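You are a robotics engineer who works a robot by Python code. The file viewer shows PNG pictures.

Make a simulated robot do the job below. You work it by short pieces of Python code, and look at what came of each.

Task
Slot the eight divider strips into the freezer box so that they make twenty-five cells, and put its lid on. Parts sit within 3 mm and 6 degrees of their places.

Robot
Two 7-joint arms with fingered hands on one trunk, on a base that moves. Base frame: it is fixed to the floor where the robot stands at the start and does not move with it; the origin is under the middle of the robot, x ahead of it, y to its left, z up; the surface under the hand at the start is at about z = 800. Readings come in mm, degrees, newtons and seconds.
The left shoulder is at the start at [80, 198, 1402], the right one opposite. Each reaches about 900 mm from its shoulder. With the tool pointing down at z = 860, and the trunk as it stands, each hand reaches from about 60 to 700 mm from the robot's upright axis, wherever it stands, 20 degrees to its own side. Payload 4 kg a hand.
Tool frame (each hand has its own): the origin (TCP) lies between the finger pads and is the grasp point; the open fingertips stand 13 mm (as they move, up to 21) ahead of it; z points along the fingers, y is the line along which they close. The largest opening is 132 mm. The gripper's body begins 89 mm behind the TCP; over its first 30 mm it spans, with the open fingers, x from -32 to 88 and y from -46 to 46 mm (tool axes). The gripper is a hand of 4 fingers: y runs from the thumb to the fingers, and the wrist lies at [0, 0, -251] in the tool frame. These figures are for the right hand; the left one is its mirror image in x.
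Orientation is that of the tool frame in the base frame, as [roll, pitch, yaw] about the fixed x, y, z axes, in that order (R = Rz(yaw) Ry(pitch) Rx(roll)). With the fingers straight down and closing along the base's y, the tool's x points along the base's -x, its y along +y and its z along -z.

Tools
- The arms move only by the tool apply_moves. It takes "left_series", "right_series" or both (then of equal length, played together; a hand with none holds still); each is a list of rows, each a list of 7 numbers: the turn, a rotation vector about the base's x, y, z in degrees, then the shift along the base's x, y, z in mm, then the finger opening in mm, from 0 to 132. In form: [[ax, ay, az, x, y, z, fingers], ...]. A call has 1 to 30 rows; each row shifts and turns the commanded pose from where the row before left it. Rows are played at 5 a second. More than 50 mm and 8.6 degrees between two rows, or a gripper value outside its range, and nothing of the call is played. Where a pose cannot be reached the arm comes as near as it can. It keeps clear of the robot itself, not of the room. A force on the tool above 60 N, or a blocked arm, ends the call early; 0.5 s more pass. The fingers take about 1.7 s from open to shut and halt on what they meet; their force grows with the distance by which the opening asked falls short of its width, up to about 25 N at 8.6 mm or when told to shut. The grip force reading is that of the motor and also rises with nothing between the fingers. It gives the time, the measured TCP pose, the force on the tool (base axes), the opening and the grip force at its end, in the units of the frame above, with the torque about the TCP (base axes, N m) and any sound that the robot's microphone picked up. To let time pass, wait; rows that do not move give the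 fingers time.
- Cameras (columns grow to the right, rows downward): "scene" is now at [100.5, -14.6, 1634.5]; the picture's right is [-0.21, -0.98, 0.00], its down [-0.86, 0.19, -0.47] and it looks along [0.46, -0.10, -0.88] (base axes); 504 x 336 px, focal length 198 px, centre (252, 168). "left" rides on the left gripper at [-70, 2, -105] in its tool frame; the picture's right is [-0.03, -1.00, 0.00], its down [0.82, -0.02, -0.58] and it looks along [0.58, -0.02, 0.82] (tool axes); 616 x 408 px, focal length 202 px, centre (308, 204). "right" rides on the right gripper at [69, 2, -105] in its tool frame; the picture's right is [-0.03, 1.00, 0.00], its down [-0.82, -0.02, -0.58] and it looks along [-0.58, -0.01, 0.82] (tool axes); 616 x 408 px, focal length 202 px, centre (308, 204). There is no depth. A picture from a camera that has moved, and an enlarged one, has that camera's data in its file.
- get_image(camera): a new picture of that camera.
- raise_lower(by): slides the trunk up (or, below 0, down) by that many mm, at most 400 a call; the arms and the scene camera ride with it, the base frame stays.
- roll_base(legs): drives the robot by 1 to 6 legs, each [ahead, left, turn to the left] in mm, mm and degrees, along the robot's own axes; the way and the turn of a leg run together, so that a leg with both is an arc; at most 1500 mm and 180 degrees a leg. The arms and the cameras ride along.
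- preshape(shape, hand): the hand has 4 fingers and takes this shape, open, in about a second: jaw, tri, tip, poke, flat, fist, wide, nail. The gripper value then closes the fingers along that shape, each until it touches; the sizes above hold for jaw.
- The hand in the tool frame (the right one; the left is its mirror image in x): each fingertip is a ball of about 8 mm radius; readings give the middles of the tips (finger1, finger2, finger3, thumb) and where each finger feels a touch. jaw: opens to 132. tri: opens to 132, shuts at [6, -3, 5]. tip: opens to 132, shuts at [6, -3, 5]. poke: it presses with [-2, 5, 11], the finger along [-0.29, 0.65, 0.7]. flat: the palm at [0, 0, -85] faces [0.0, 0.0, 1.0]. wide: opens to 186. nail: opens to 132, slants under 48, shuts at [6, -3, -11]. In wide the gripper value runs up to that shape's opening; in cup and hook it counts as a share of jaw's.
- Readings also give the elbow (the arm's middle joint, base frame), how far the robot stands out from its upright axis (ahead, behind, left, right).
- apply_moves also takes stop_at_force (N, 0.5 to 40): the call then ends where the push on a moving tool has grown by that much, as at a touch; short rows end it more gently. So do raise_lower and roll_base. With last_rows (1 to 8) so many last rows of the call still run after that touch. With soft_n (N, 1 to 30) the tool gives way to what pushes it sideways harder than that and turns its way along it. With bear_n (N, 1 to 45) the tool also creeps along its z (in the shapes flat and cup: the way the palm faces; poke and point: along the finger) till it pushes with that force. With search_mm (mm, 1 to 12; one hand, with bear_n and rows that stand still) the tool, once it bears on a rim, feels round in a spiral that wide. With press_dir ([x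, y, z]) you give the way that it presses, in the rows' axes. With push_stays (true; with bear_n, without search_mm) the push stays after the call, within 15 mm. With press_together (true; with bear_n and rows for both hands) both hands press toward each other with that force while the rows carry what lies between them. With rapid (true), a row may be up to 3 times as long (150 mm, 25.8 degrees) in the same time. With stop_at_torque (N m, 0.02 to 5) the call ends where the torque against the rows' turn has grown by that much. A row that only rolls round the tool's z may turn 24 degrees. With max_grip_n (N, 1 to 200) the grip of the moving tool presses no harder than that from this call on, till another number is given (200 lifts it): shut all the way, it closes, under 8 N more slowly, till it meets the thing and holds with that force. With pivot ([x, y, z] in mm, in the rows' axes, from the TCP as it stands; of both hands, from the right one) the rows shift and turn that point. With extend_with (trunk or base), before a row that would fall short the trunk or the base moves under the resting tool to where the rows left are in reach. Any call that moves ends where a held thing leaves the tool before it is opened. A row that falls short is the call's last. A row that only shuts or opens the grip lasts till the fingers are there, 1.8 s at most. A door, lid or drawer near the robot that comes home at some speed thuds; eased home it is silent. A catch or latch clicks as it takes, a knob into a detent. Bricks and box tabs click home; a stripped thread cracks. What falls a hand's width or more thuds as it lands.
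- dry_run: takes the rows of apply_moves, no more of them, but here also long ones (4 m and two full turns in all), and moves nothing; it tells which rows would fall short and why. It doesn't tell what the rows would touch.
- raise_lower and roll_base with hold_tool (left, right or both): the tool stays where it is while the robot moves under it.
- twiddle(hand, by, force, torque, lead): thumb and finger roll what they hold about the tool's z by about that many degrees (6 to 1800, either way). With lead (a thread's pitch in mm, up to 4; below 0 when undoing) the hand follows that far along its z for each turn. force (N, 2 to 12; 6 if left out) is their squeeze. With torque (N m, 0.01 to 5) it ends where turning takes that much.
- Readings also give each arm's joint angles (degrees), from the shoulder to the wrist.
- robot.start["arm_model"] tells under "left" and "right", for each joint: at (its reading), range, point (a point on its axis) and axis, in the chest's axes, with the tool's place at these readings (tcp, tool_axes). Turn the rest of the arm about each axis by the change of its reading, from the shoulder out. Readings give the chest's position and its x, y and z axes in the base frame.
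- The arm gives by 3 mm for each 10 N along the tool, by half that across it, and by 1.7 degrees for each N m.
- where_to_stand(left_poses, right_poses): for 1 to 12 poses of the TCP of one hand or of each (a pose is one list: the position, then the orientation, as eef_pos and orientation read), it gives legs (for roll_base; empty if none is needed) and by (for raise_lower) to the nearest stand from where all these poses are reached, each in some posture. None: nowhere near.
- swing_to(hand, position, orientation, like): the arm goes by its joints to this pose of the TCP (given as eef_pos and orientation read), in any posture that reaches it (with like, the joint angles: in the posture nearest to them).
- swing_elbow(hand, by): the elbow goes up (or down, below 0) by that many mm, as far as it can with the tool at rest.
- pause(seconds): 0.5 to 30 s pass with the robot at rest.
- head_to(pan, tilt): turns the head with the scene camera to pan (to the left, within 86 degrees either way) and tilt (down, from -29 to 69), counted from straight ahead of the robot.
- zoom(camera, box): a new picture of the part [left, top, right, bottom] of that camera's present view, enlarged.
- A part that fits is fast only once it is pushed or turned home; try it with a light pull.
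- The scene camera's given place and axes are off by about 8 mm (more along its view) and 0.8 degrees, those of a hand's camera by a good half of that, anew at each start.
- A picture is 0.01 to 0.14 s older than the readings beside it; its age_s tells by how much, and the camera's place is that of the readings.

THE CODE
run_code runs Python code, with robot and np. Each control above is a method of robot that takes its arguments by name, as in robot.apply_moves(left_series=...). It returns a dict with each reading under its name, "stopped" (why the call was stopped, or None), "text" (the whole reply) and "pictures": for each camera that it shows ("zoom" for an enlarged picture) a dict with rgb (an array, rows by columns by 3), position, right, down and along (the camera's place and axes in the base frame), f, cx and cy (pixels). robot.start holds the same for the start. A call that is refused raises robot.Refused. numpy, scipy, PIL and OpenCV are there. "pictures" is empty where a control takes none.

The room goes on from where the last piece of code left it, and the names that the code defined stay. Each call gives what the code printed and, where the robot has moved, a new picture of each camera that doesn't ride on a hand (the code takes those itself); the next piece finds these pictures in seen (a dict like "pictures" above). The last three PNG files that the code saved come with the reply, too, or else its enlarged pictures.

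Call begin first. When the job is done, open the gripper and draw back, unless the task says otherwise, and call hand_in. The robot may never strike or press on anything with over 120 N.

Request:
begin()

```text
The code runs in /workdir/runs/start0.
time: 0.0
left_eef_pos: [578.6, 209.2, 1078.0]
left_orientation: [179.8, 0.0, 179.9]
left_wrist_force: [0.5, 0.7, -0.8]
left_ft_torque: [-0.02, 0.0, 0.0]
left_opening: 131.9
left_finger_force: 0.1
left_shape: jaw
left_fingertips: [[-18.2, 74.2, 5.6], [17.3, 74.8, 5.1], [17.9, -73.9, 4.8], [-17.8, -73.8, 4.5]]
left_joint angles: [1.3, 9.4, 72.4, 30.5, 59.1, -146.8, 147.8]
left_elbow: [277.9, 203.2, 1246.6]
right_eef_pos: [349.2, -168.6, 1057.1]
right_orientation: [-180.0, 0.0, -179.9]
right_wrist_force: [-0.2, 0.0, 0.6]
right_ft_torque: [0.01, 0.03, -0.02]
right_opening: 132.0
right_finger_force: 0.0
right_shape: jaw
right_fingertips: [[17.5, 74.0, 4.2], [-17.5, 74.4, 4.9], [-18.3, -73.8, 5.4], [18.0, -73.5, 4.2]]
right_joint angles: [-6.1, -58.4, 93.6, 82.9, 105.9, 163.8, 22.0]
right_elbow: [64.3, -198.4, 1196.5]
trunk travel left (down, up): [-811.0, 29.0]
robot x, y, heading: [1.6, 1.2, 0.1]
stands out: [672.0, 275.0, 293.0, 275.0]
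chest position: [0.5, 0.0, 1401.2]
chest axes: [[1.0, 0.0, -0.0018], [0.0, 1.0, 0.0], [0.0018, 0.0, 1.0]]
head pan, tilt: [-12.2, 62.1]
at 0 s; pictures: scene
```

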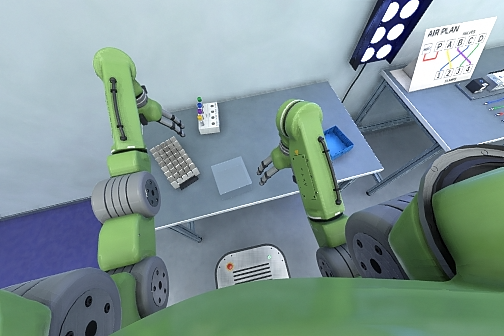

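```python
from PIL import Image
import numpy as np
def save(p,name,s=1):
    im=Image.fromarray(p['rgb'].astype('uint8'))
    if s!=1: im=im.resize((int(im.width*s),int(im.height*s)),Image.LANCZOS)
    im.save(name)
print(robot.start.keys())
z=robot.zoom(camera='scene',box=[130,80,400,230])
print(z.keys(), z['pictures']['zoom']['rgb'].shape)
save(z['pictures']['zoom'],'z.png')
l=robot.get_image(camera='left'); r=robot.get_image(camera='right')
save(l['pictures']['left'],'l.png',2); save(r['pictures']['right'],'r.png',2)
print(l['text'])
print(robot.start['arm_model'])
```

```text
dict_keys(['stopped', 'text', 'time', 'left_eef_pos', 'left_orientation', 'left_wrist_force', 'left_ft_torque', 'left_opening', 'left_finger_force', 'left_shape', 'left_fingertips', 'left_joint angles', 'left_elbow', 'right_eef_pos', 'right_orientation', 'right_wrist_force', 'right_ft_torque', 'right_opening', 'right_finger_force', 'right_shape', 'right_fingertips', 'right_joint angles', 'right_elbow', 'trunk travel left (down, up)', 'robot x, y, heading', 'stands out', 'chest position', 'chest axes', 'head pan, tilt', 'pictures', 'arm_model'])
dict_keys(['stopped', 'text', '1.87 times; it has an f, cx and cy of its own', 'pictures']) (336, 504, 3)
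taken
{'left': {'at': [1.31, 9.4, 72.39, 30.54, 59.15, -146.83, 147.82], 'range': [[-107.0, 107.0], [-66.0, 124.0], [-26.0, 95.0], [2.0, 147.0], [-164.0, 164.0], [-164.0, 164.0], [-172.0, 172.0]], 'point': [[77.3, 197.5, 100.3], [77.4, 197.5, 0.3], [105.2, 198.1, -165.3], [276.5, 202.0, -153.4], [380.4, 204.4, -149.4], [572.2, 208.8, -70.2], [572.5, 208.9, -140.2]], 'axis': [[-0.0018, 0.0, 1.0], [0.0229, -0.9997, 0.0], [0.0229, -0.9997, 0.0], [0.0229, -0.9997, 0.0], [-0.9241, -0.0211, -0.3816], [-0.7356, -0.461, 0.4963], [-0.0044, -0.0014, 1.0]], 'slides': [False, False, False, False, False, False, False], 'tcp': [573.3, 209.1, -321.6], 'tool_axes': [[-1.0, 0.0012, -0.0044], [0.0012, 1.0, 0.0014], [0.0044, 0.0014, -1.0]]}, 'right': {'at': [-6.1, -58.36, 93.57, 82.87, 105.91, 163.76, 22.03], 'range': [[-107.0, 107.0], [-66.0, 124.0], [-26.0, 95.0], [2.0, 147.0], [-164.0, 164.0], [-164.0, 164.0], [-172.0, 172.0]], 'point': [[77.3, -197.6, 100.3], [77.4, -197.6, 0.3], [-64.6, -212.8, -88.1], [61.2, -199.4, -204.3], [163.7, -188.4, -189.9], [345.5, -168.9, -92.0], [345.7, -168.9, -162.0]], 'axis': [[0.0018, 0.0, -1.0], [0.1063, -0.9943, 0.0001], [0.1063, -0.9943, 0.0001], [0.1063, -0.9943, 0.0001], [0.8765, 0.0938, 0.4722], [0.8041, 0.3247, -0.4979], [0.0028, 0.0001, -1.0]], 'slides': [False, False, False, False, False, False, False], 'tcp': [346.2, -168.9, -343.3], 'tool_axes': [[-1.0, 0.0001, -0.0028], [0.0001, 1.0, 0.0001], [0.0028, 0.0001, -1.0]]}}
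at 0 s; pictures: z.png, l.png, r.png
```

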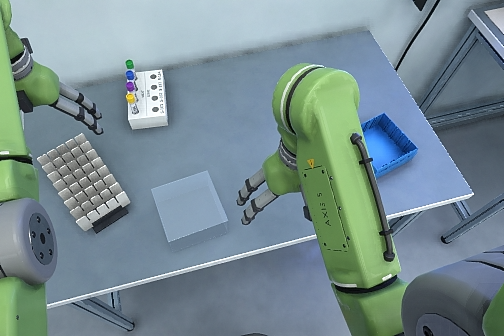

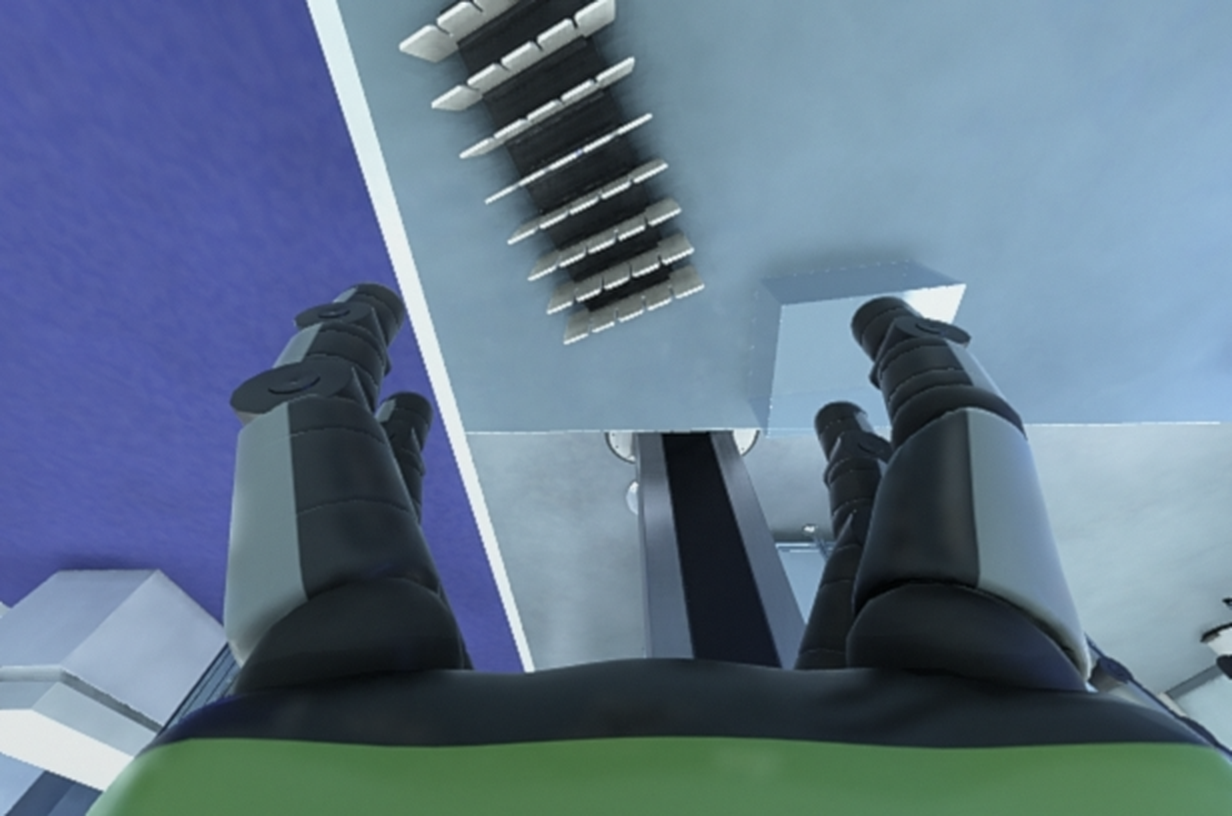

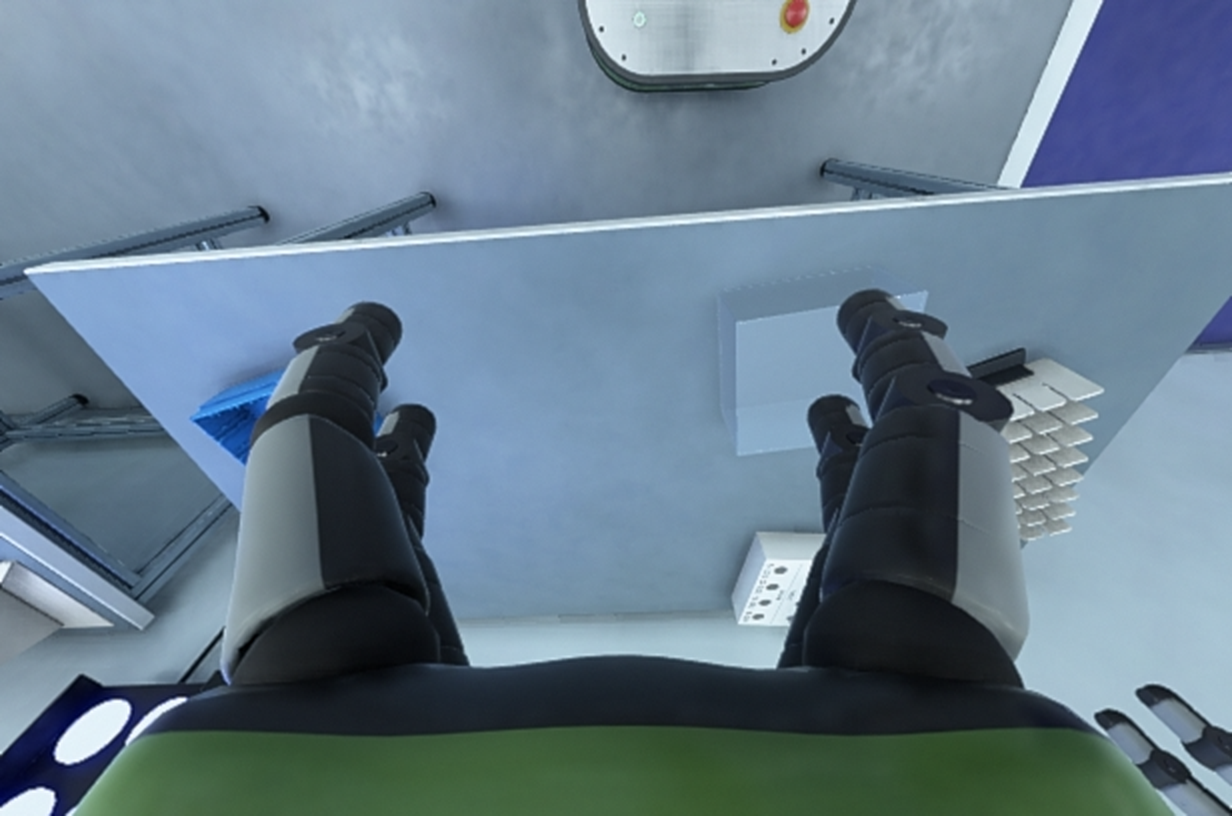

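```python
for n,b in [('a',[140,130,218,195]),('b',[200,145,270,205]),('c',[310,115,370,170])]:
    z=robot.zoom(camera='scene',box=b); p=z['pictures']['zoom']; print({k:v for k,v in p.items() if k!='rgb'}, p['rgb'].shape)
    save(p,n+'.png',2)
```

```text
{'position': array([ 100.5,  -14.6, 1634.5]), 'right': array([-2.118e-01, -9.773e-01,  4.000e-04]), 'down': array([-0.8647,  0.1872, -0.4662]), 'along': array([ 0.4555, -0.0991, -0.8847]), 'f': 1021.8, 'cx': 629.4, 'cy': 196.4, 'age_s': 0.096} (336, 504, 3)
{'position': array([ 100.5,  -14.6, 1634.5]), 'right': array([-2.118e-01, -9.773e-01,  4.000e-04]), 'down': array([-0.8647,  0.1872, -0.4662]), 'along': array([ 0.4555, -0.0991, -0.8847]), 'f': 1106.9, 'cx': 347.2, 'cy': 128.8, 'age_s': 0.096} (336, 504, 3)
{'position': array([ 100.5,  -14.6, 1634.5]), 'right': array([-2.118e-01, -9.773e-01,  4.000e-04]), 'down': array([-0.8647,  0.1872, -0.4662]), 'along': array([ 0.4555, -0.0991, -0.8847]), 'f': 1207.6, 'cx': -285.6, 'cy': 323.8, 'age_s': 0.096} (336, 504, 3)
at 0 s; pictures: a.png, b.png, c.png
```

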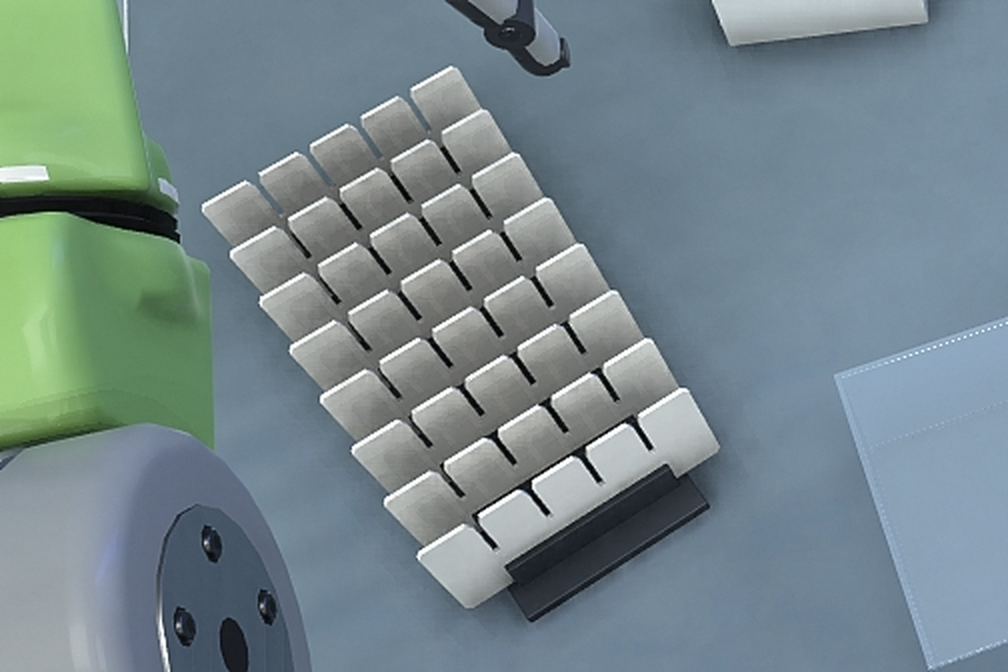

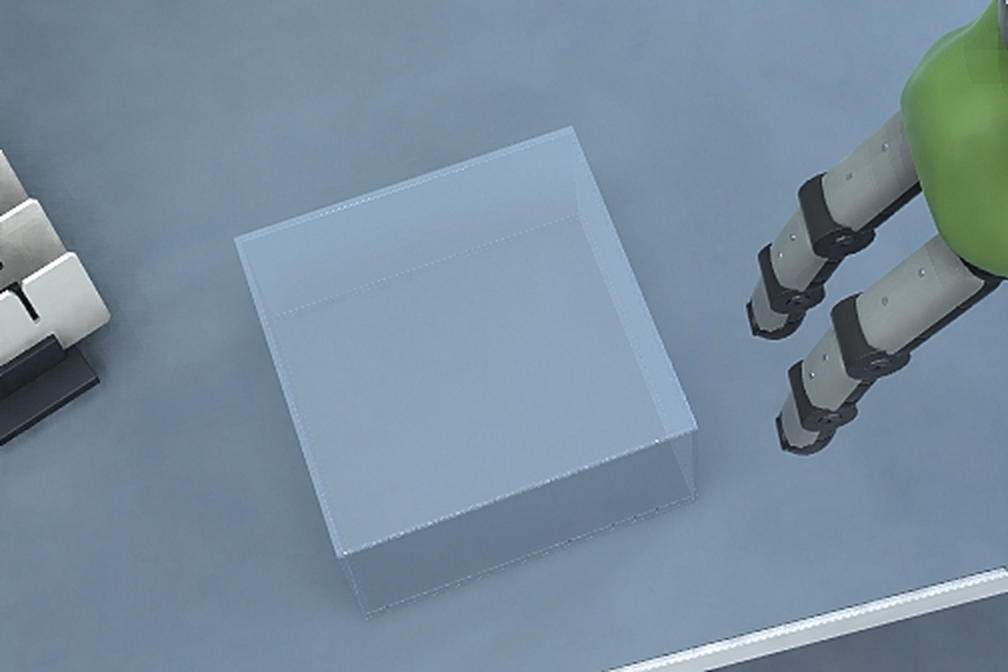

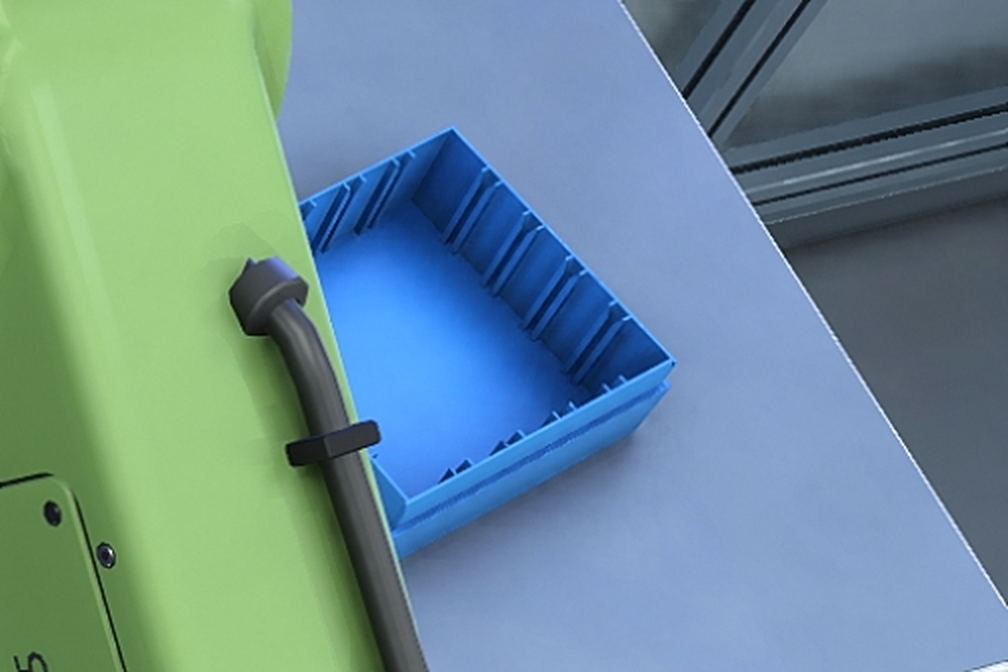

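```python
from scipy.spatial.transform import Rotation as Rot
import cv2, json, pickle
np.set_printoptions(precision=2,suppress=True,linewidth=160)
def ray(p,u,v):
    d=np.array(p['along'])+np.array(p['right'])*(u-p['cx'])/p['f']+np.array(p['down'])*(v-p['cy'])/p['f']
    return np.array(p['position'],float),d/np.linalg.norm(d)
def hit(p,u,v,z):
    o,d=ray(p,u,v); return o+d*(z-o[2])/d[2]
def proj(p,X):
    d=np.atleast_2d(X)-np.array(p['position']); w=d@np.array(p['along'])
    return np.stack([p['cx']+p['f']*(d@np.array(p['right']))/w,p['cy']+p['f']*(d@np.array(p['down']))/w],-1)
def tri(obs):
    A=np.zeros((3,3));b=np.zeros(3)
    for p,u,v in obs:
        o,d=ray(p,u,v);M=np.eye(3)-np.outer(d,d);A+=M;b+=M@o
    return np.linalg.solve(A,b)
Z={}
for n,b in [('a',[140,130,218,195]),('b',[200,145,270,205]),('c',[310,115,370,170])]:
    Z[n]=robot.zoom(camera='scene',box=b)['pictures']['zoom']
print('strips')
for u,v,z in [(203,207,850),(453,66,850),(417,552,850),(686,387,850),(468,607,805),(720,450,805),(530,622,800),(710,507,800)]: print(hit(Z['a'],u/2,v/2,z))
print('lid')
for u,v,z in [(235,239,845),(572,126,845),(697,428,845),(339,557,845),(365,615,800),(695,497,800)]: print(hit(Z['b'],u/2,v/2,z))
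print('box')
for u,v,z in [(453,127,850),(675,362,850),(408,503,850),(640,425,800)]: print(hit(Z['c'],u/2,v/2,z))
S=robot.start['pictures']['scene']
for u,v in [(160,226),(384,168),(327,82),(205,133)]: print(hit(S,u,v,800))
```

```text
strips
[699.72 347.42 850.  ]
[756.22 233.55 850.  ]
[505.35 256.26 850.  ]
[559.86 140.17 850.  ]
[497.45 250.76 805.  ]
[550.55 136.74 805.  ]
[487.02 226.21 800.  ]
[525.65 144.64 800.  ]
lid
[554.66  76.94 845.  ]
[578.26 -66.37 845.  ]
[433.85 -88.22 845.  ]
[410.83  54.63 845.  ]
[402.49  51.93 800.  ]
[423.49 -85.21 800.  ]
box
[ 652.89 -568.81  850.  ]
[ 524.71 -606.27  850.  ]
[ 486.42 -478.49  850.  ]
[ 525.9  -615.99  800.  ]
[345.85 320.79 800.  ]
[ 396.85 -723.79  800.  ]
[1020.13 -689.4   800.  ]
[785.91  89.52 800.  ]
at 0 s; pictures: 008_zoom.png, 009_zoom.png, 010_zoom.png
```

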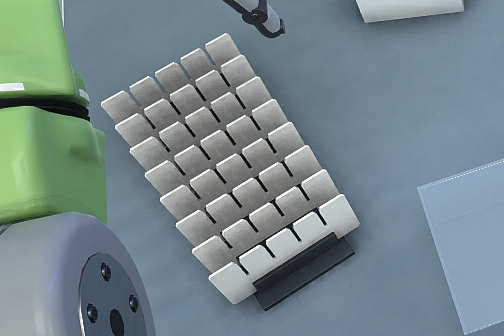

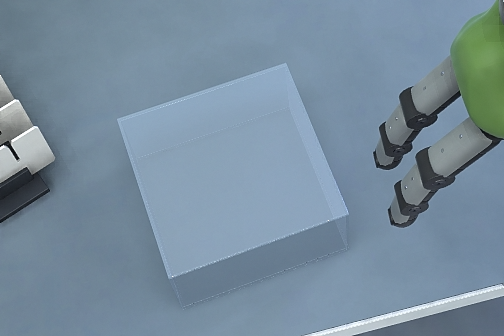

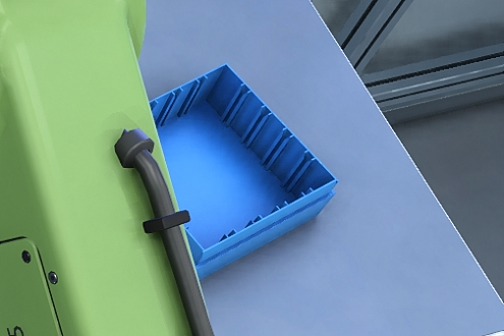

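```python
def Rof(o): return Rot.from_euler('xyz',o,degrees=True).as_matrix()
def eul(R): return Rot.from_matrix(R).as_euler('xyz',degrees=True)
def Rz(a): return Rot.from_euler('z',a,degrees=True).as_matrix()
def Ry(a): return Rot.from_euler('y',a,degrees=True).as_matrix()
def Rx(a): return Rot.from_euler('x',a,degrees=True).as_matrix()
def down(xdir):  # tool down with tool x pointing at bearing xdir
    return Rz(xdir-180)@np.diag([-1.,1,-1])
ST=dict(robot.start)
def upd(r):
    for k,v in r.items():
        if k not in('pictures',): ST[k]=v
    return r
def pose(h): return np.array(ST[h+'_eef_pos'],float),Rof(ST[h+'_orientation'])
def P6(p,R): return [float(x) for x in list(p)+list(eul(R))]
for xd in (115,-65):
    print('L rack',xd,robot.where_to_stand(left_poses=[P6([532,198,845],down(xd)),P6([728,290,845],down(xd)),P6([728,290,950],down(xd))])['text'])
for xd in (196.5,106.5,-73.5,16.5):
    print('R box',xd,robot.where_to_stand(right_poses=[P6([570,-523,845],down(xd)),P6([570,-523,950],down(xd))])['text'])
print(robot.where_to_stand(left_poses=[P6([532,198,845],down(115)),P6([728,290,845],down(115)),P6([728,290,950],down(115)),P6([570,-523,845],down(106.5))],right_poses=[P6([570,-523,845],down(196.5)),P6([570,-523,950],down(196.5))])['text'])
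print(robot.where_to_stand(right_poses=[P6([532,198,845],down(-65)),P6([630,245,845],down(-65)),P6([570,-523,845],down(196.5))])['text'])
```

```text
L rack 115 legs: [[150.0, 0.0, 0.0]]
by: -200.0
L rack -65 legs: [[150.0, 0.0, 0.0]]
by: -200.0
R box 196.5 legs: [[150.0, -75.0, 0.0]]
by: 0.0
R box 106.5 legs: [[150.0, -75.0, 0.0]]
by: 0.0
R box -73.5 legs: [[150.0, -75.0, 0.0]]
by: 0.0
R box 16.5 legs: [[150.0, -75.0, 0.0]]
by: 0.0
legs: [[225.0, -225.0, 0.0], [0.0, 0.0, -30.0]]
by: -100.0
legs: [[225.0, 75.0, 0.0], [0.0, 0.0, 15.0]]
by: -100.0
at 0 s; pictures: scene
```

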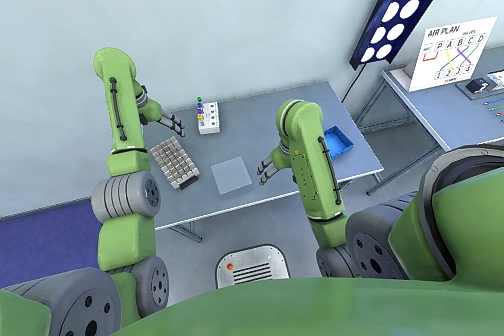

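```python
from scipy.optimize import least_squares
AM=robot.start['arm_model']
def fk(h,q,links=False):
    m=AM[h]; R=np.eye(3); t=np.zeros(3); pts=[]
    for i in range(7):
        a=np.array(m['axis'][i]);a=a/np.linalg.norm(a);p=np.array(m['point'][i])
        pts.append(R@p+t)
        Ri=Rot.from_rotvec(a*np.radians(q[i]-m['at'][i])).as_matrix()
        t=R@(p-Ri@p)+t; R=R@Ri
    P=R@np.array(m['tcp'])+t; RR=R@np.array(m['tool_axes']).T
    if links: return P,RR,np.array(pts)
    return P,RR
def ik(h,P,R,q0,base=(0,0,0,1401)):
    Rb=Rz(base[2]); Pc=Rb.T@(np.array(P,float)-np.array([base[0],base[1],base[3]])); Rc=Rb.T@R
    rg=np.array(AM[h]['range']); lo=rg[:,0]+3; hi=rg[:,1]-3
    q0=np.clip(q0,lo+.1,hi-.1)
    def f(q):
        p,r=fk(h,q); return np.r_[p-Pc,200*Rot.from_matrix(r@Rc.T).as_rotvec(),0.01*(q-q0)]
    s=least_squares(f,q0,bounds=(lo,hi),max_nfev=60)
    return s.x,np.linalg.norm(s.fun[:6])
qL=np.array(ST['left_joint angles']);qR=np.array(ST['right_joint angles'])
for base in [(150,-130,0,1300),(150,-250,0,1300),(200,-300,0,1300),(200,-250,0,1350)]:
    print(base)
    for h,P,xd in [('left',[532,198,845],115),('left',[728,290,845],115),('left',[728,290,950],115),('left',[728,290,845],-65),('left',[570,-523,845],106.5),('left',[570,-523,845],16.5),('left',[570,-523,845],196.5),('left',[570,-523,845],-73.5),('right',[570,-523,845],196.5),('right',[570,-523,845],106.5),('right',[570,-523,845],-73.5)]:
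        q,e=ik(h,P,down(xd),qL if h=='left' else qR,base); print(' ',h,P,xd,q.round(0),round(e,1))
```

```text
(150, -130, 0, 1300)
  left [532, 198, 845] 115 [  23.  -24.   50.   87.   60. -148.   62.] 0.0
  left [728, 290, 845] 115 [  24.   27.   33.   36.   40. -119.   41.] 0.0
  left [728, 290, 950] 115 [  24.   29.   40.   42.   57. -144.   58.] 0.0
  left [728, 290, 845] -65 [ 34.   3.  74.   5.  40. -81. 169.] 110.2
  left [570, -523, 845] 106.5 [-60.  72. -12.  19.  24. -83. 100.] 42.7
  left [570, -523, 845] 16.5 [-60.  72. -12.  19.  24. -83.  10.] 42.7
  left [570, -523, 845] 196.5 [-56.  83. -19.   5.  27. -66. 169.] 62.8
  left [570, -523, 845] -73.5 [-58.  69. -23.   5.  87.  -5. 169.] 194.7
  right [570, -523, 845] 196.5 [ 30. -20.  67.  58. 132. 132.  -5.] 0.0
  right [570, -523, 845] 106.5 [ 30. -14.  54.  69. 126. 140.  80.] 0.0
  right [570, -523, 845] -73.5 [ 30. -24.  77.  48. 136. 126. -90.] 0.0
(150, -250, 0, 1300)
  left [532, 198, 845] 115 [  39.  -11.   47.   75.   57. -144.   42.] 0.0
  left [728, 290, 845] 115 [  34.   57.    5.   22.   31. -101.   22.] 0.0
  left [728, 290, 950] 115 [  34.   50.   22.   29.   45. -127.   35.] 0.0
  left [728, 290, 845] -65 [ 40.  84. -23.   5.  33. -74. 169.] 60.0
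  left [570, -523, 845] 106.5 [ -54.   41.   24.   24.   35. -109.  105.] 0.0
  left [570, -523, 845] 16.5 [ -54.   41.   20.   29.   36. -111.   16.] 0.0
  left [570, -523, 845] 196.5 [-50.  85. -23.   5.  30. -80. 169.] 40.8
  left [570, -523, 845] -73.5 [-48. -27.  84.   5.  80. -14. 169.] 221.0
  right [570, -523, 845] 196.5 [ 12. -31.  69.  67. 130. 134.  11.] 0.0
  right [570, -523, 845] 106.5 [ 12. -23.  54.  80. 123. 145.  94.] 0.0
  right [570, -523, 845] -73.5 [ 12. -36.  81.  56. 135. 127. -74.] 0.0
(200, -300, 0, 1300)
  left [532, 198, 845] 115 [  50.  -10.   45.   76.   58. -145.   33.] 0.0
  left [728, 290, 845] 115 [  41.   50.   12.   25.   33. -106.   17.] 0.0
  left [728, 290, 950] 115 [  41.   46.   25.   32.   47. -130.   31.] 0.0
  left [728, 290, 845] -65 [ 45.  85. -23.   5.  30. -77. 169.] 45.2
  left [570, -523, 845] 106.5 [ -55.   14.   48.   36.   42. -121.  113.] 0.0
  left [570, -523, 845] 16.5 [ -55.   16.   39.   46.   45. -126.   26.] 0.0
  left [570, -523, 845] 196.5 [-49.   0.  80.   5.  36. -92. 169.] 64.2
  left [570, -523, 845] -73.5 [-49. -38.  92.   5.  82. -13. 169.] 214.0
  right [570, -523, 845] 196.5 [  5. -44.  71.  80. 130. 135.  18.] 0.0
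  right [570, -523, 845] 106.5 [  5. -33.  53.  93. 120. 147.  99.] 0.0
  right [570, -523, 845] -73.5 [  5. -52.  84.  69. 136. 126. -66.] 0.0
(200, -250, 0, 1350)
  left [532, 198, 845] 115 [  45.  -20.   47.   77.   47. -131.   28.] 0.0
  left [728, 290, 845] 115 [  37.   38.   19.   28.   32. -103.   20.] 0.0
  left [728, 290, 950] 115 [  37.   33.   32.   37.   46. -128.   33.] 0.0
  left [728, 290, 845] -65 [ 42.  79. -23.   5.  30. -73. 169.] 49.4
  left [570, -523, 845] 106.5 [ -58.   32.   28.   26.   33. -104.  107.] 0.0
  left [570, -523, 845] 16.5 [ -58.   33.   24.   31.   34. -106.   18.] 0.0
  left [570, -523, 845] 196.5 [-52.  28.  44.   5.  35. -86. 169.] 60.0
  left [570, -523, 845] -73.5 [-55. -26.  79.   5.  85.  -7. 169.] 207.2
  right [570, -523, 845] 196.5 [ 14. -40.  65.  74. 138. 123.  17.] 0.0
  right [570, -523, 845] 106.5 [ 14. -34.  54.  83. 134. 129. 103.] 0.0
  right [570, -523, 845] -73.5 [ 14. -46.  76.  65. 141. 117. -70.] 0.0
at 0 s; pictures: none, as the robot has not moved
```

```python
l=robot.get_image(camera='left')['pictures']['left']; print({k:v for k,v in l.items() if k!='rgb'})
z=robot.zoom(camera='left',box=[240,180,460,340])['pictures']['zoom']; save(z,'a.png',1.5)
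z=robot.zoom(camera='left',box=[190,0,400,180])['pictures']['zoom']; save(z,'b.png',2)
z=robot.zoom(camera='right',box=[340,110,500,240])['pictures']['zoom']; save(z,'c.png',2)
for u,v in [(235,216),(600,211)]: print(hit(l,u,v,800))
```

```text
{'position': array([ 646.2,  210.7, 1182.7]), 'right': array([ 0.02, -1.  , -0.  ]), 'down': array([-0.82, -0.02,  0.58]), 'along': array([-0.58, -0.01, -0.82]), 'f': 202.1, 'cx': 308.0, 'cy': 204.0, 'age_s': 0.086}
[335.35 380.55 800.  ]
[ 373.38 -487.71  800.  ]
at 0 s; pictures: a.png, b.png, c.png
```

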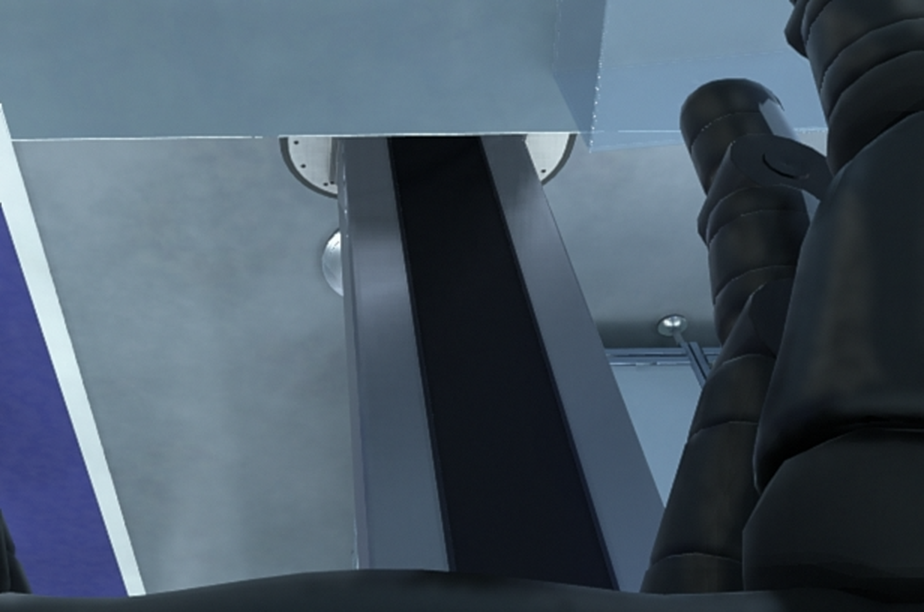

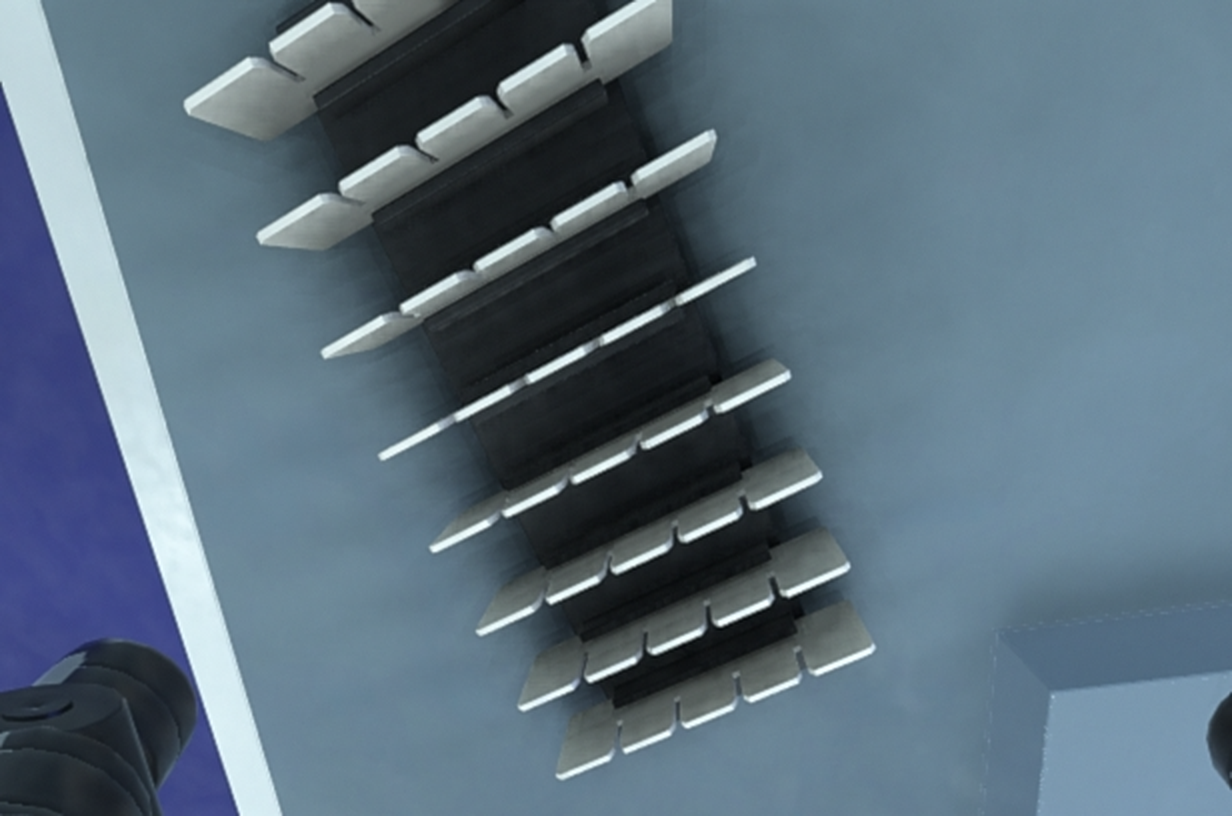

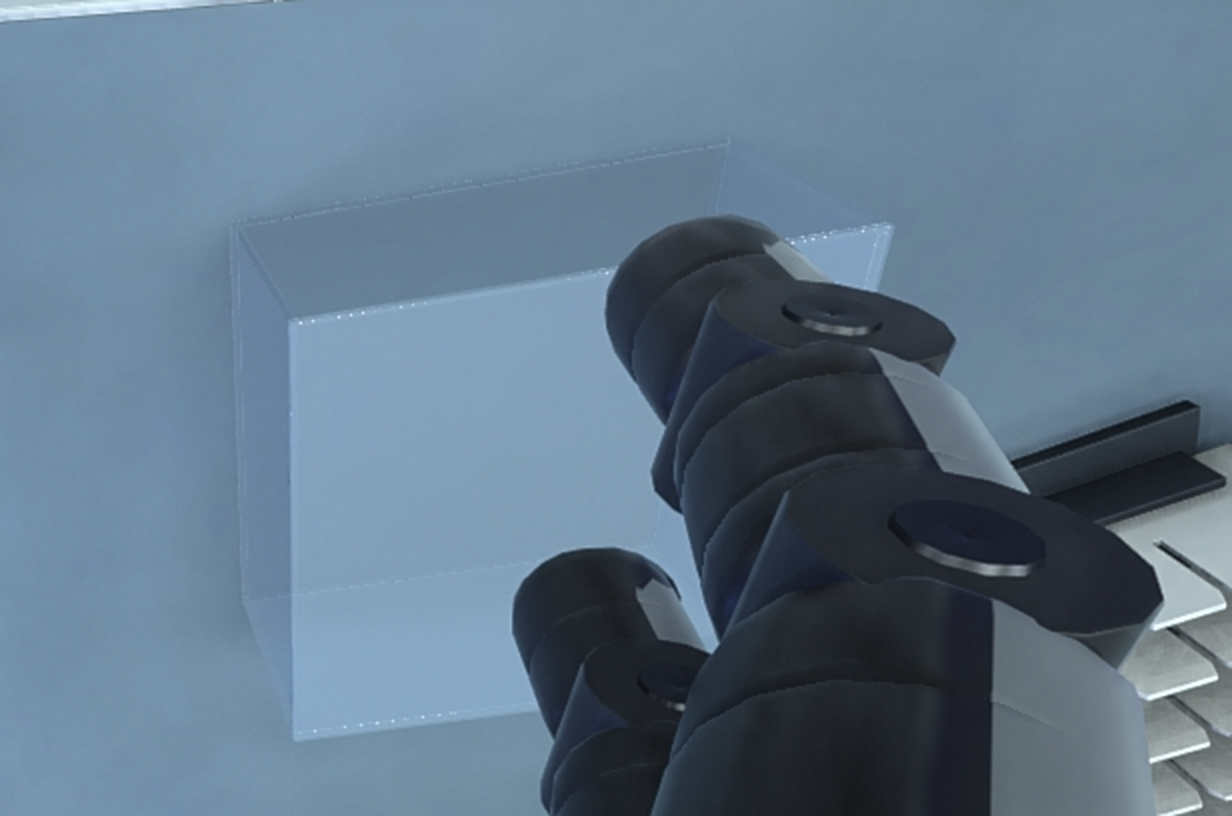

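```python
r=robot.get_image(camera='right')['pictures']['right']
for u,v in [(825,170),(435,203),(265,215)]: print(hit(r,u/2,v/2,0))
print(hit(r,700/2,85/2,200),hit(r,700/2,85/2,0))
for u,v in [(199,239),(170,226),(368,192),(381,180)]: print(hit(S,u,v,0))
```

```text
[388.29 350.41   0.  ]
[ 437.77 -639.72    0.  ]
[  454.98 -1095.       0.  ]
[226.02  -8.8  200.  ] [214.82  24.02   0.  ]
[413.88 342.87   0.  ]
[563.93 563.24   0.  ]
[  493.48 -1143.22     0.  ]
[  574.72 -1313.68     0.  ]
at 0 s; pictures: none, as the robot has not moved
```

```python
r=upd(robot.roll_base(legs=[[0,-280,0],[200,0,0]])); print(r['text'])
```

```text
time: 4.1
left_eef_pos: [783.6, -72.9, 1076.9]
left_orientation: [179.9, -0.2, 179.8]
left_wrist_force: [-0.1, 0.1, 0.6]
left_ft_torque: [0.03, -0.02, 0.01]
left_opening: 131.9
left_finger_force: 0.1
left_shape: jaw
left_fingertips: [[-18.2, 74.2, 5.6], [17.3, 74.8, 5.1], [17.9, -73.9, 4.8], [-17.8, -73.8, 4.5]]
left_joint angles: [1.3, 9.5, 72.3, 30.4, 59.1, -146.8, 147.8]
left_elbow: [484.1, -78.7, 1250.9]
right_eef_pos: [555.8, -449.5, 1056.4]
right_orientation: [-179.9, -0.1, 179.9]
right_wrist_force: [-0.8, -0.3, 0.4]
right_ft_torque: [-0.02, 0.01, 0.0]
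right_opening: 132.0
right_finger_force: 0.0
right_shape: jaw
right_fingertips: [[17.5, 74.0, 4.2], [-17.5, 74.4, 4.9], [-18.3, -73.8, 5.4], [18.0, -73.5, 4.2]]
right_joint angles: [-6.0, -58.4, 93.8, 82.6, 105.9, 163.8, 21.9]
right_elbow: [268.2, -479.7, 1199.7]
trunk travel left (down, up): [-811.0, 29.0]
robot x, y, heading: [204.4, -282.5, -0.2]
stands out: [674.0, 275.0, 293.0, 275.0]
chest position: [208.8, -281.1, 1403.0]
chest axes: [[1.0, -0.0019, -0.0039], [0.0019, 1.0, 0.0], [0.0039, 0.0, 1.0]]
head pan, tilt: [-12.2, 62.1]
at 4 s; pictures: scene
```

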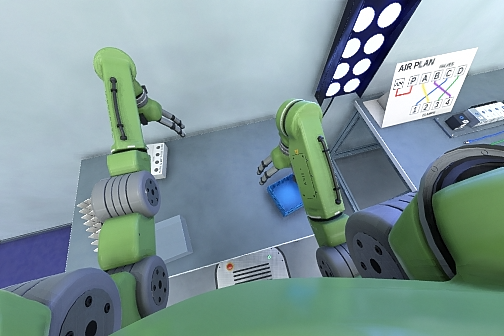

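```python
OPEN={'left':132.,'right':132.}
def rows_for(dp,dR,op,step=40,astep=7,n=None):
    rv=np.degrees(Rot.from_matrix(dR).as_rotvec())
    if n is None: n=int(max(1,np.ceil(np.linalg.norm(dp)/step),np.ceil(np.linalg.norm(rv)/astep)))
    return [[float(x) for x in list(rv/n)+list(np.array(dp)/n)+[op]] for _ in range(n)]
def play(h,rows,**kw):
    r=None
    for i in range(0,len(rows),30):
        r=upd(robot.apply_moves(**{h+'_series':rows[i:i+30]},**kw))
        if r['stopped']: print('STOPPED:',r['stopped']); break
    OPEN[h]=rows[-1][6]
    return r
def rel(h,dp=(0,0,0),dR=np.eye(3),op=None,step=40,astep=7,n=None,hold=0,**kw):
    op=OPEN[h] if op is None else op
    return play(h,rows_for(np.array(dp,float),dR,op,step,astep,n)+[[0,0,0,0,0,0,op]]*hold,**kw)
def err(h,P,R):
    p,r=pose(h); return np.array(P,float)-p, R@r.T
def ang(R): return np.degrees(np.linalg.norm(Rot.from_matrix(R).as_rotvec()))
def goto(h,P,R=None,op=None,step=40,astep=7,fix=1,dry=True,tol=0.6,**kw):
    if R is None: R=pose(h)[1]
    dp,dR=err(h,P,R)
    if dry and (np.linalg.norm(dp)>60 or ang(dR)>10):
        rows=rows_for(dp,dR,OPEN[h],n=min(30,int(max(1,np.ceil(np.linalg.norm(dp)/step),np.ceil(ang(dR)/astep)))))
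        t=robot.dry_run(**{h+'_series':rows})
        global LASTDRY; LASTDRY=t
        if 'short' in t['text'] and 'no row' not in t['text'].lower() and 'none' not in t['text'].lower():
            raise RuntimeError('dry run: '+t['text'])
    r=rel(h,dp,dR,op,step,astep,hold=1,**kw)
    for i in range(fix):
        if r['stopped']: break
        dp,dR=err(h,P,R)
        if np.linalg.norm(dp)<tol and ang(dR)<0.25: break
        if np.linalg.norm(dp)>10 or ang(dR)>5: print('far off',dp,ang(dR)); break
        r=rel(h,dp,dR,op,hold=1)
    return r
def show(h):
    print(h,np.array(ST[h+'_eef_pos']),np.array(ST[h+'_orientation']),'F',ST[h+'_wrist_force'],'T',ST[h+'_ft_torque'],'op',ST[h+'_opening'],'gf',ST[h+'_finger_force'],'q',ST[h+'_joint angles'])
def img(c): return robot.get_image(camera=c)['pictures'][c]
def zoom(c,b): return robot.zoom(camera=c,box=[int(round(x)) for x in b])['pictures']['zoom']
def zoomat(c,X,w=150,p=None):
    if p is None: p=img(c)
    u,v=proj(p,X)[0]; H,W=p['rgb'].shape[:2]; h=w*H/W
    u=np.clip(u,w/2,W-w/2); v=np.clip(v,h/2,H-h/2)
    return zoom(c,[u-w/2,v-h/2,u+w/2,v+h/2])
r=upd(robot.raise_lower(by=-70))
print(robot.dry_run(right_series=[[0,0,16,0,-50,0,132]]))
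print(robot.dry_run(right_series=[[0,0,16,900,-50,0,132]])['text'])
```

```text
{'stopped': None, 'text': 'every row is in reach\nright fingertips at the last pose, as now bent (base frame): [[515.0, -434.0, 983.0], [550.0, -424.0, 983.0], [590.0, -567.0, 983.0], [556.0, -577.0, 983.0]]', 'every row is in reach': '', 'right fingertips at the last pose, as now bent (base frame)': [[515.0, -434.0, 983.0], [550.0, -424.0, 983.0], [590.0, -567.0, 983.0], [556.0, -577.0, 983.0]], 'pictures': {}}
right hand would fall short: row 1 (row 1: the arm is stretched; short by 530.0 mm and 9.0 degrees; no clear posture reaches the last pose from here; it does with the base 600.0 mm ahead and 0.0 to the left; with extend_with the robot looks for a place from which the rows are in reach)
right fingertips at the last pose, as now bent (base frame): [[1415.0, -434.0, 983.0], [1450.0, -424.0, 983.0], [1490.0, -567.0, 983.0], [1456.0, -577.0, 983.0]]
at 5 s; pictures: scene
```

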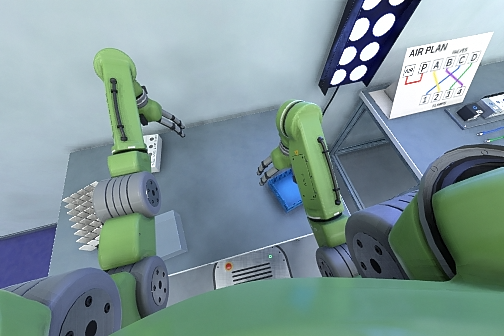

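```python
def goto(h,P,R=None,op=None,step=40,astep=7,fix=1,dry=True,tol=0.6,**kw):
    if R is None: R=pose(h)[1]
    dp,dR=err(h,P,R)
    if dry and (np.linalg.norm(dp)>60 or ang(dR)>10):
        rows=rows_for(dp,dR,OPEN[h],n=min(30,int(max(1,np.ceil(np.linalg.norm(dp)/step),np.ceil(ang(dR)/astep)))))
        t=robot.dry_run(**{h+'_series':rows})
        if 'every row is in reach' not in t['text']:
            raise RuntimeError('dry run: '+t['text'])
    r=rel(h,dp,dR,op,step,astep,hold=1,**kw)
    for i in range(fix):
        if r['stopped']: break
        dp,dR=err(h,P,R)
        if np.linalg.norm(dp)<tol and ang(dR)<0.25: break
        if np.linalg.norm(dp)>10 or ang(dR)>5: print('far off',dp,ang(dR)); break
        r=rel(h,dp,dR,op,hold=1)
    return r
r=goto('right',[570,-523,930],down(196.5)); show('right'); print(r['text'])
p=img('right'); save(p,'a.png',2)
z=zoomat('right',[570,-523,835],260,p); save(z,'b.png',2)
```

```text
Traceback (most recent call last):
  File "code10", line 18, in <module>
    r=goto('right',[570,-523,930],down(196.5)); show('right'); print(r['text'])
  File "code10", line 9, in goto
    raise RuntimeError('dry run: '+t['text'])
RuntimeError: dry run: right hand would fall short: row 3 (row 3: the arm would meet the robot's body; short by 17.0 mm and 3.0 degrees; the last pose is in reach with the trunk moved by 50.0 mm; with extend_with the robot looks for a place from which the rows are in reach)
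right fingertips at the last pose, as now bent (base frame): [[531.0, -457.0, 925.0], [566.0, -447.0, 925.0], [608.0, -589.0, 925.0], [573.0, -599.0, 925.0]]
at 5 s; pictures: scene
```

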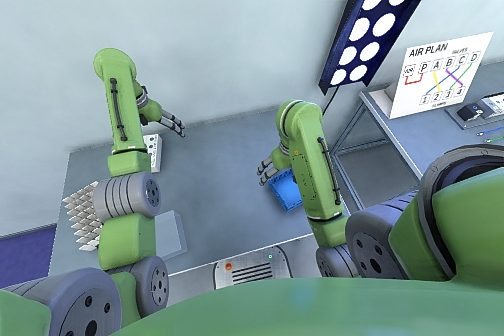

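```python
r=upd(robot.raise_lower(by=70))
def dry(h,wps,step=40,astep=7):
    p,R=pose(h); rows=[]
    for P,Rn in wps:
        dp=np.array(P,float)-p; dR=Rn@R.T
        n=max(1,min(int(np.ceil(max(np.linalg.norm(dp)/80,ang(dR)/15))),30//len(wps)))
        rows+=rows_for(dp,dR,OPEN[h],n=n); p,R=np.array(P,float),Rn
    t=robot.dry_run(**{h+'_series':rows})['text'].split('\n')[0]
    return t+' (of %d)'%len(rows)
for xd in (196.5,106.5,286.5):
    print('R',xd,dry('right',[([570,-523,960],down(xd)),([570,-523,840],down(xd))]))
print('L',dry('left',[([532,198,960],down(115)),([532,198,840],down(115))]))
print('L',dry('left',[([728,290,960],down(115)),([728,290,840],down(115))]))
for xd in (106.5,16.5):
    print('L',xd,dry('left',[([600,-100,1000],down(106)),([570,-523,960],down(xd)),([570,-523,840],down(xd))]))
```

```text
R 196.5 right hand would fall short: row 2 (row 2: the arm would meet the robot's body; short by 21.0 mm and 3.0 degrees; another posture of the arm reaches the last pose; with extend_with the robot looks for a place from which the rows are in reach) (of 4)
R 106.5 every row is in reach (of 7)
R 286.5 every row is in reach (of 10)
L every row is in reach (of 7)
L left hand would fall short: row 7 (row 7: the arm is stretched; short by 17.0 mm and 0.0 degrees; the last pose is in reach with the trunk moved by -150.0 mm; with extend_with the robot looks for a place from which the rows are in reach) (of 7)
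L 106.5 left hand would fall short: row 9, 10, 11, 12, 13 (row 9: the arm would meet the other arm; short by 8.0 mm and 0.0 degrees; no clear posture reaches the last pose from here; it does with the base 100.0 mm ahead and 0.0 to the left; it does with the tool turned by [-14.0, -26.0, 0.0] degrees about the base axes; with extend_with the robot looks for a place from which the rows are in reach) (of 13)
L 16.5 left hand would fall short: row 9, 10, 11, 12, 13 (row 9: the arm would meet the other arm; short by 8.0 mm and 2.0 degrees; no clear posture reaches the last pose from here; it does with the base 100.0 mm ahead and 0.0 to the left; it does with the tool turned by [-14.0, -26.0, 0.0] degrees about the base axes; with extend_with the robot looks for a place from which the rows are in reach) (of 13)
at 7 s; pictures: scene
```

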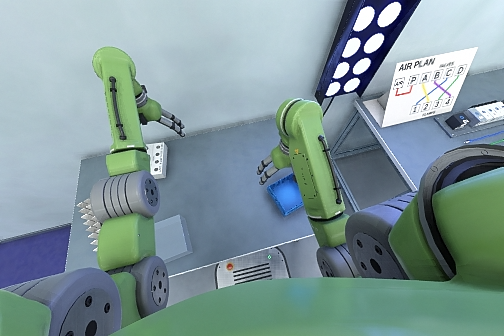

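```python
def base(): 
    c=ST['chest position']; return (c[0],c[1],ST['robot x, y, heading'][2],c[2])
def ikq(h,P,R,q0,j,val):
    b=base();Rb=Rz(b[2]); Pc=Rb.T@(np.array(P,float)-np.array([b[0],b[1],b[3]])); Rc=Rb.T@R
    rg=np.array(AM[h]['range']); lo=rg[:,0]+2; hi=rg[:,1]-2
    q0=np.clip(q0,lo+.1,hi-.1)
    def f(q):
        p,r=fk(h,q); return np.r_[p-Pc,200*Rot.from_matrix(r@Rc.T).as_rotvec(),3*(q[j]-val)]
    s=least_squares(f,q0,bounds=(lo,hi),max_nfev=80)
    return s.x,np.linalg.norm(s.fun[:6])
for z in (960,840):
  for v in (-60,-50,-40,-30,-20):
    q,e=ikq('right',[570,-523,z],down(196.5),[0,-40,60,80,130,130,20],1,v); print(z,q.round(0),round(e,1))
```

```text
960 [  9. -59.  93.  66. 137. 123.  22.] 2.9
960 [  9. -50.  80.  75. 131. 134.  15.] 0.0
960 [  9. -40.  64.  88. 122. 146.   7.] 0.0
960 [  9. -30.  48.  99. 110. 159.  -5.] 0.0
960 [  9. -22.  30. 111. 108. 162.  -8.] 10.8
840 [  9. -58.  93.  42. 153.  90.  38.] 9.6
840 [  9. -50.  83.  48. 150.  98.  35.] 0.0
840 [  9. -40.  61.  69. 145. 110.  29.] 0.0
840 [  9. -30.  41.  85. 140. 118.  25.] 0.0
840 [  9. -20.  22.  98. 137. 124.  22.] 0.0
at 7 s; pictures: none, as the robot has not moved
```

```python
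r=upd(robot.swing_to(hand='right',position=[570,-523,970],orientation=list(map(float,eul(down(196.5)))),like=[9,-38,60,90,120,148,5])); show('right'); print(ST['right_elbow'])
print(dry('right',[([570,-523,840],down(196.5))]))
print(dry('right',[([570,-523,840],down(106.5))]))
p=img('right'); save(p,'a.png',2)
z=zoomat('right',[570,-523,835],220,p); save(z,'b.png',2)
```

```text
Traceback (most recent call last):
  File "code13", line 2, in <module>
    r=upd(robot.swing_to(hand='right',position=[570,-523,970],orientation=list(map(float,eul(down(196.5)))),like=[9,-38,60,90,120,148,5])); show('right'); print(ST['right_elbow'])
          ~~~~~~~~~~~~~~^^^^^^^^^^^^^^^^^^^^^^^^^^^^^^^^^^^^^^^^^^^^^^^^^^^^^^^^^^^^^^^^^^^^^^^^^^^^^^^^^^^^^^^^^^^^^^^^^^^^^^^^^^^^^^^^^
Refused: it found no way there; nothing moved
at 7 s; pictures: scene
```

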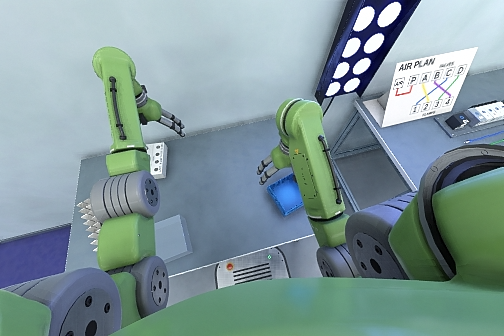

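```python
r=goto('right',[570,-450,980],down(180)); show('right'); print(ST['right_elbow'])
r=upd(robot.swing_elbow(hand='right',by=-40)); show('right'); print(ST['right_elbow'],r['stopped'])
print(dry('right',[([570,-523,960],down(196.5)),([570,-523,840],down(196.5))]))
```

```text
right [ 569.3 -450.9  980.9] [-179.9    0.   179.9] F [-0.4, -0.8, 0.2] T [0.01, -0.01, -0.01] op 132.0 gf 0.0 q [-5.5, -46.2, 74.3, 84.6, 119.8, 148.0, 35.3]
[271.1, -479.0, 1151.5]
right [ 569.1 -450.9  981.3] [-179.9    0.   179.9] F [-0.7, 0.0, 0.3] T [0.0, -0.01, 0.01] op 132.0 gf 0.1 q [-5.5, -43.3, 71.6, 88.5, 110.0, 159.3, 25.6]
[281.0, -478.0, 1126.6] None
right hand would fall short: row 2 (row 2: the arm would meet the robot's body; short by 14.0 mm and 3.0 degrees; another posture of the arm reaches the last pose; with extend_with the robot looks for a place from which the rows are in reach) (of 4)
at 10 s; pictures: scene
```

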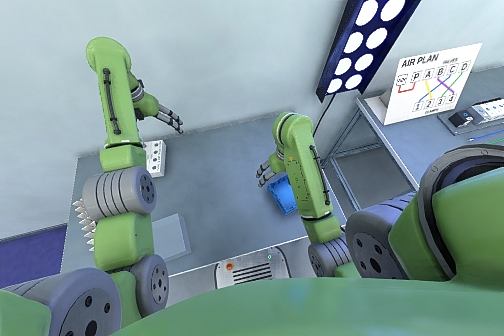

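```python
for z in (960,900,840):
    for xd in (106.5,150,180,190,196.5,210,240,286.5):
        print(z,xd,dry('right',[([570,-523,z],down(xd))])[:150])
```

```text
960 106.5 every row is in reach (of 5)
960 150 every row is in reach (of 2)
960 180 every row is in reach (of 1)
960 190 every row is in reach (of 1)
960 196.5 right hand would fall short: row 2 (row 2: the arm would meet the robot's body; short by 14.0 mm and 3.0 degrees; another posture of the arm reaches t
960 210 every row is in reach (of 3)
960 240 right hand would fall short: row 5 (row 5: the arm would meet the robot's body; short by 15.0 mm and 12.0 degrees; another posture of the arm reaches 
960 286.5 right hand would fall short: row 7 (row 7: the arm would meet the robot's body; short by 5.0 mm and 7.0 degrees; another posture of the arm reaches th
900 106.5 every row is in reach (of 5)
900 150 every row is in reach (of 2)
900 180 every row is in reach (of 2)
900 190 every row is in reach (of 2)
900 196.5 every row is in reach (of 2)
900 210 every row is in reach (of 3)
900 240 every row is in reach (of 5)
900 286.5 right hand would fall short: row 7 (row 7: the arm would meet the robot's body; short by 6.0 mm and 5.0 degrees; another posture of the arm reaches th
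840 106.5 every row is in reach (of 5)
840 150 every row is in reach (of 2)
840 180 every row is in reach (of 2)
840 190 every row is in reach (of 2)
840 196.5 every row is in reach (of 2)
840 210 every row is in reach (of 3)
840 240 every row is in reach (of 5)
840 286.5 every row is in reach (of 8)
at 10 s; pictures: scene
```

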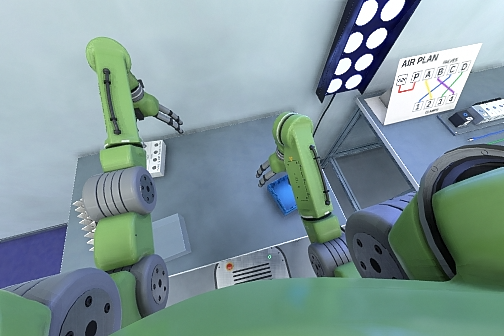

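```python
r=goto('right',[570,-523,910],down(196.5)); show('right')
p=img('right'); save(p,'a.png',2)
z=zoomat('right',[570,-523,835],260,p); save(z,'b.png',2)
```

```text
right [ 569.  -524.   911.8] [ 179.9   -0.2 -163.4] F [0.3, -0.3, -0.1] T [0.01, -0.03, -0.02] op 132.0 gf 0.0 q [8.9, -39.0, 59.2, 87.1, 128.3, 137.0, 12.6]
at 12 s; pictures: scene, a.png, b.png
```

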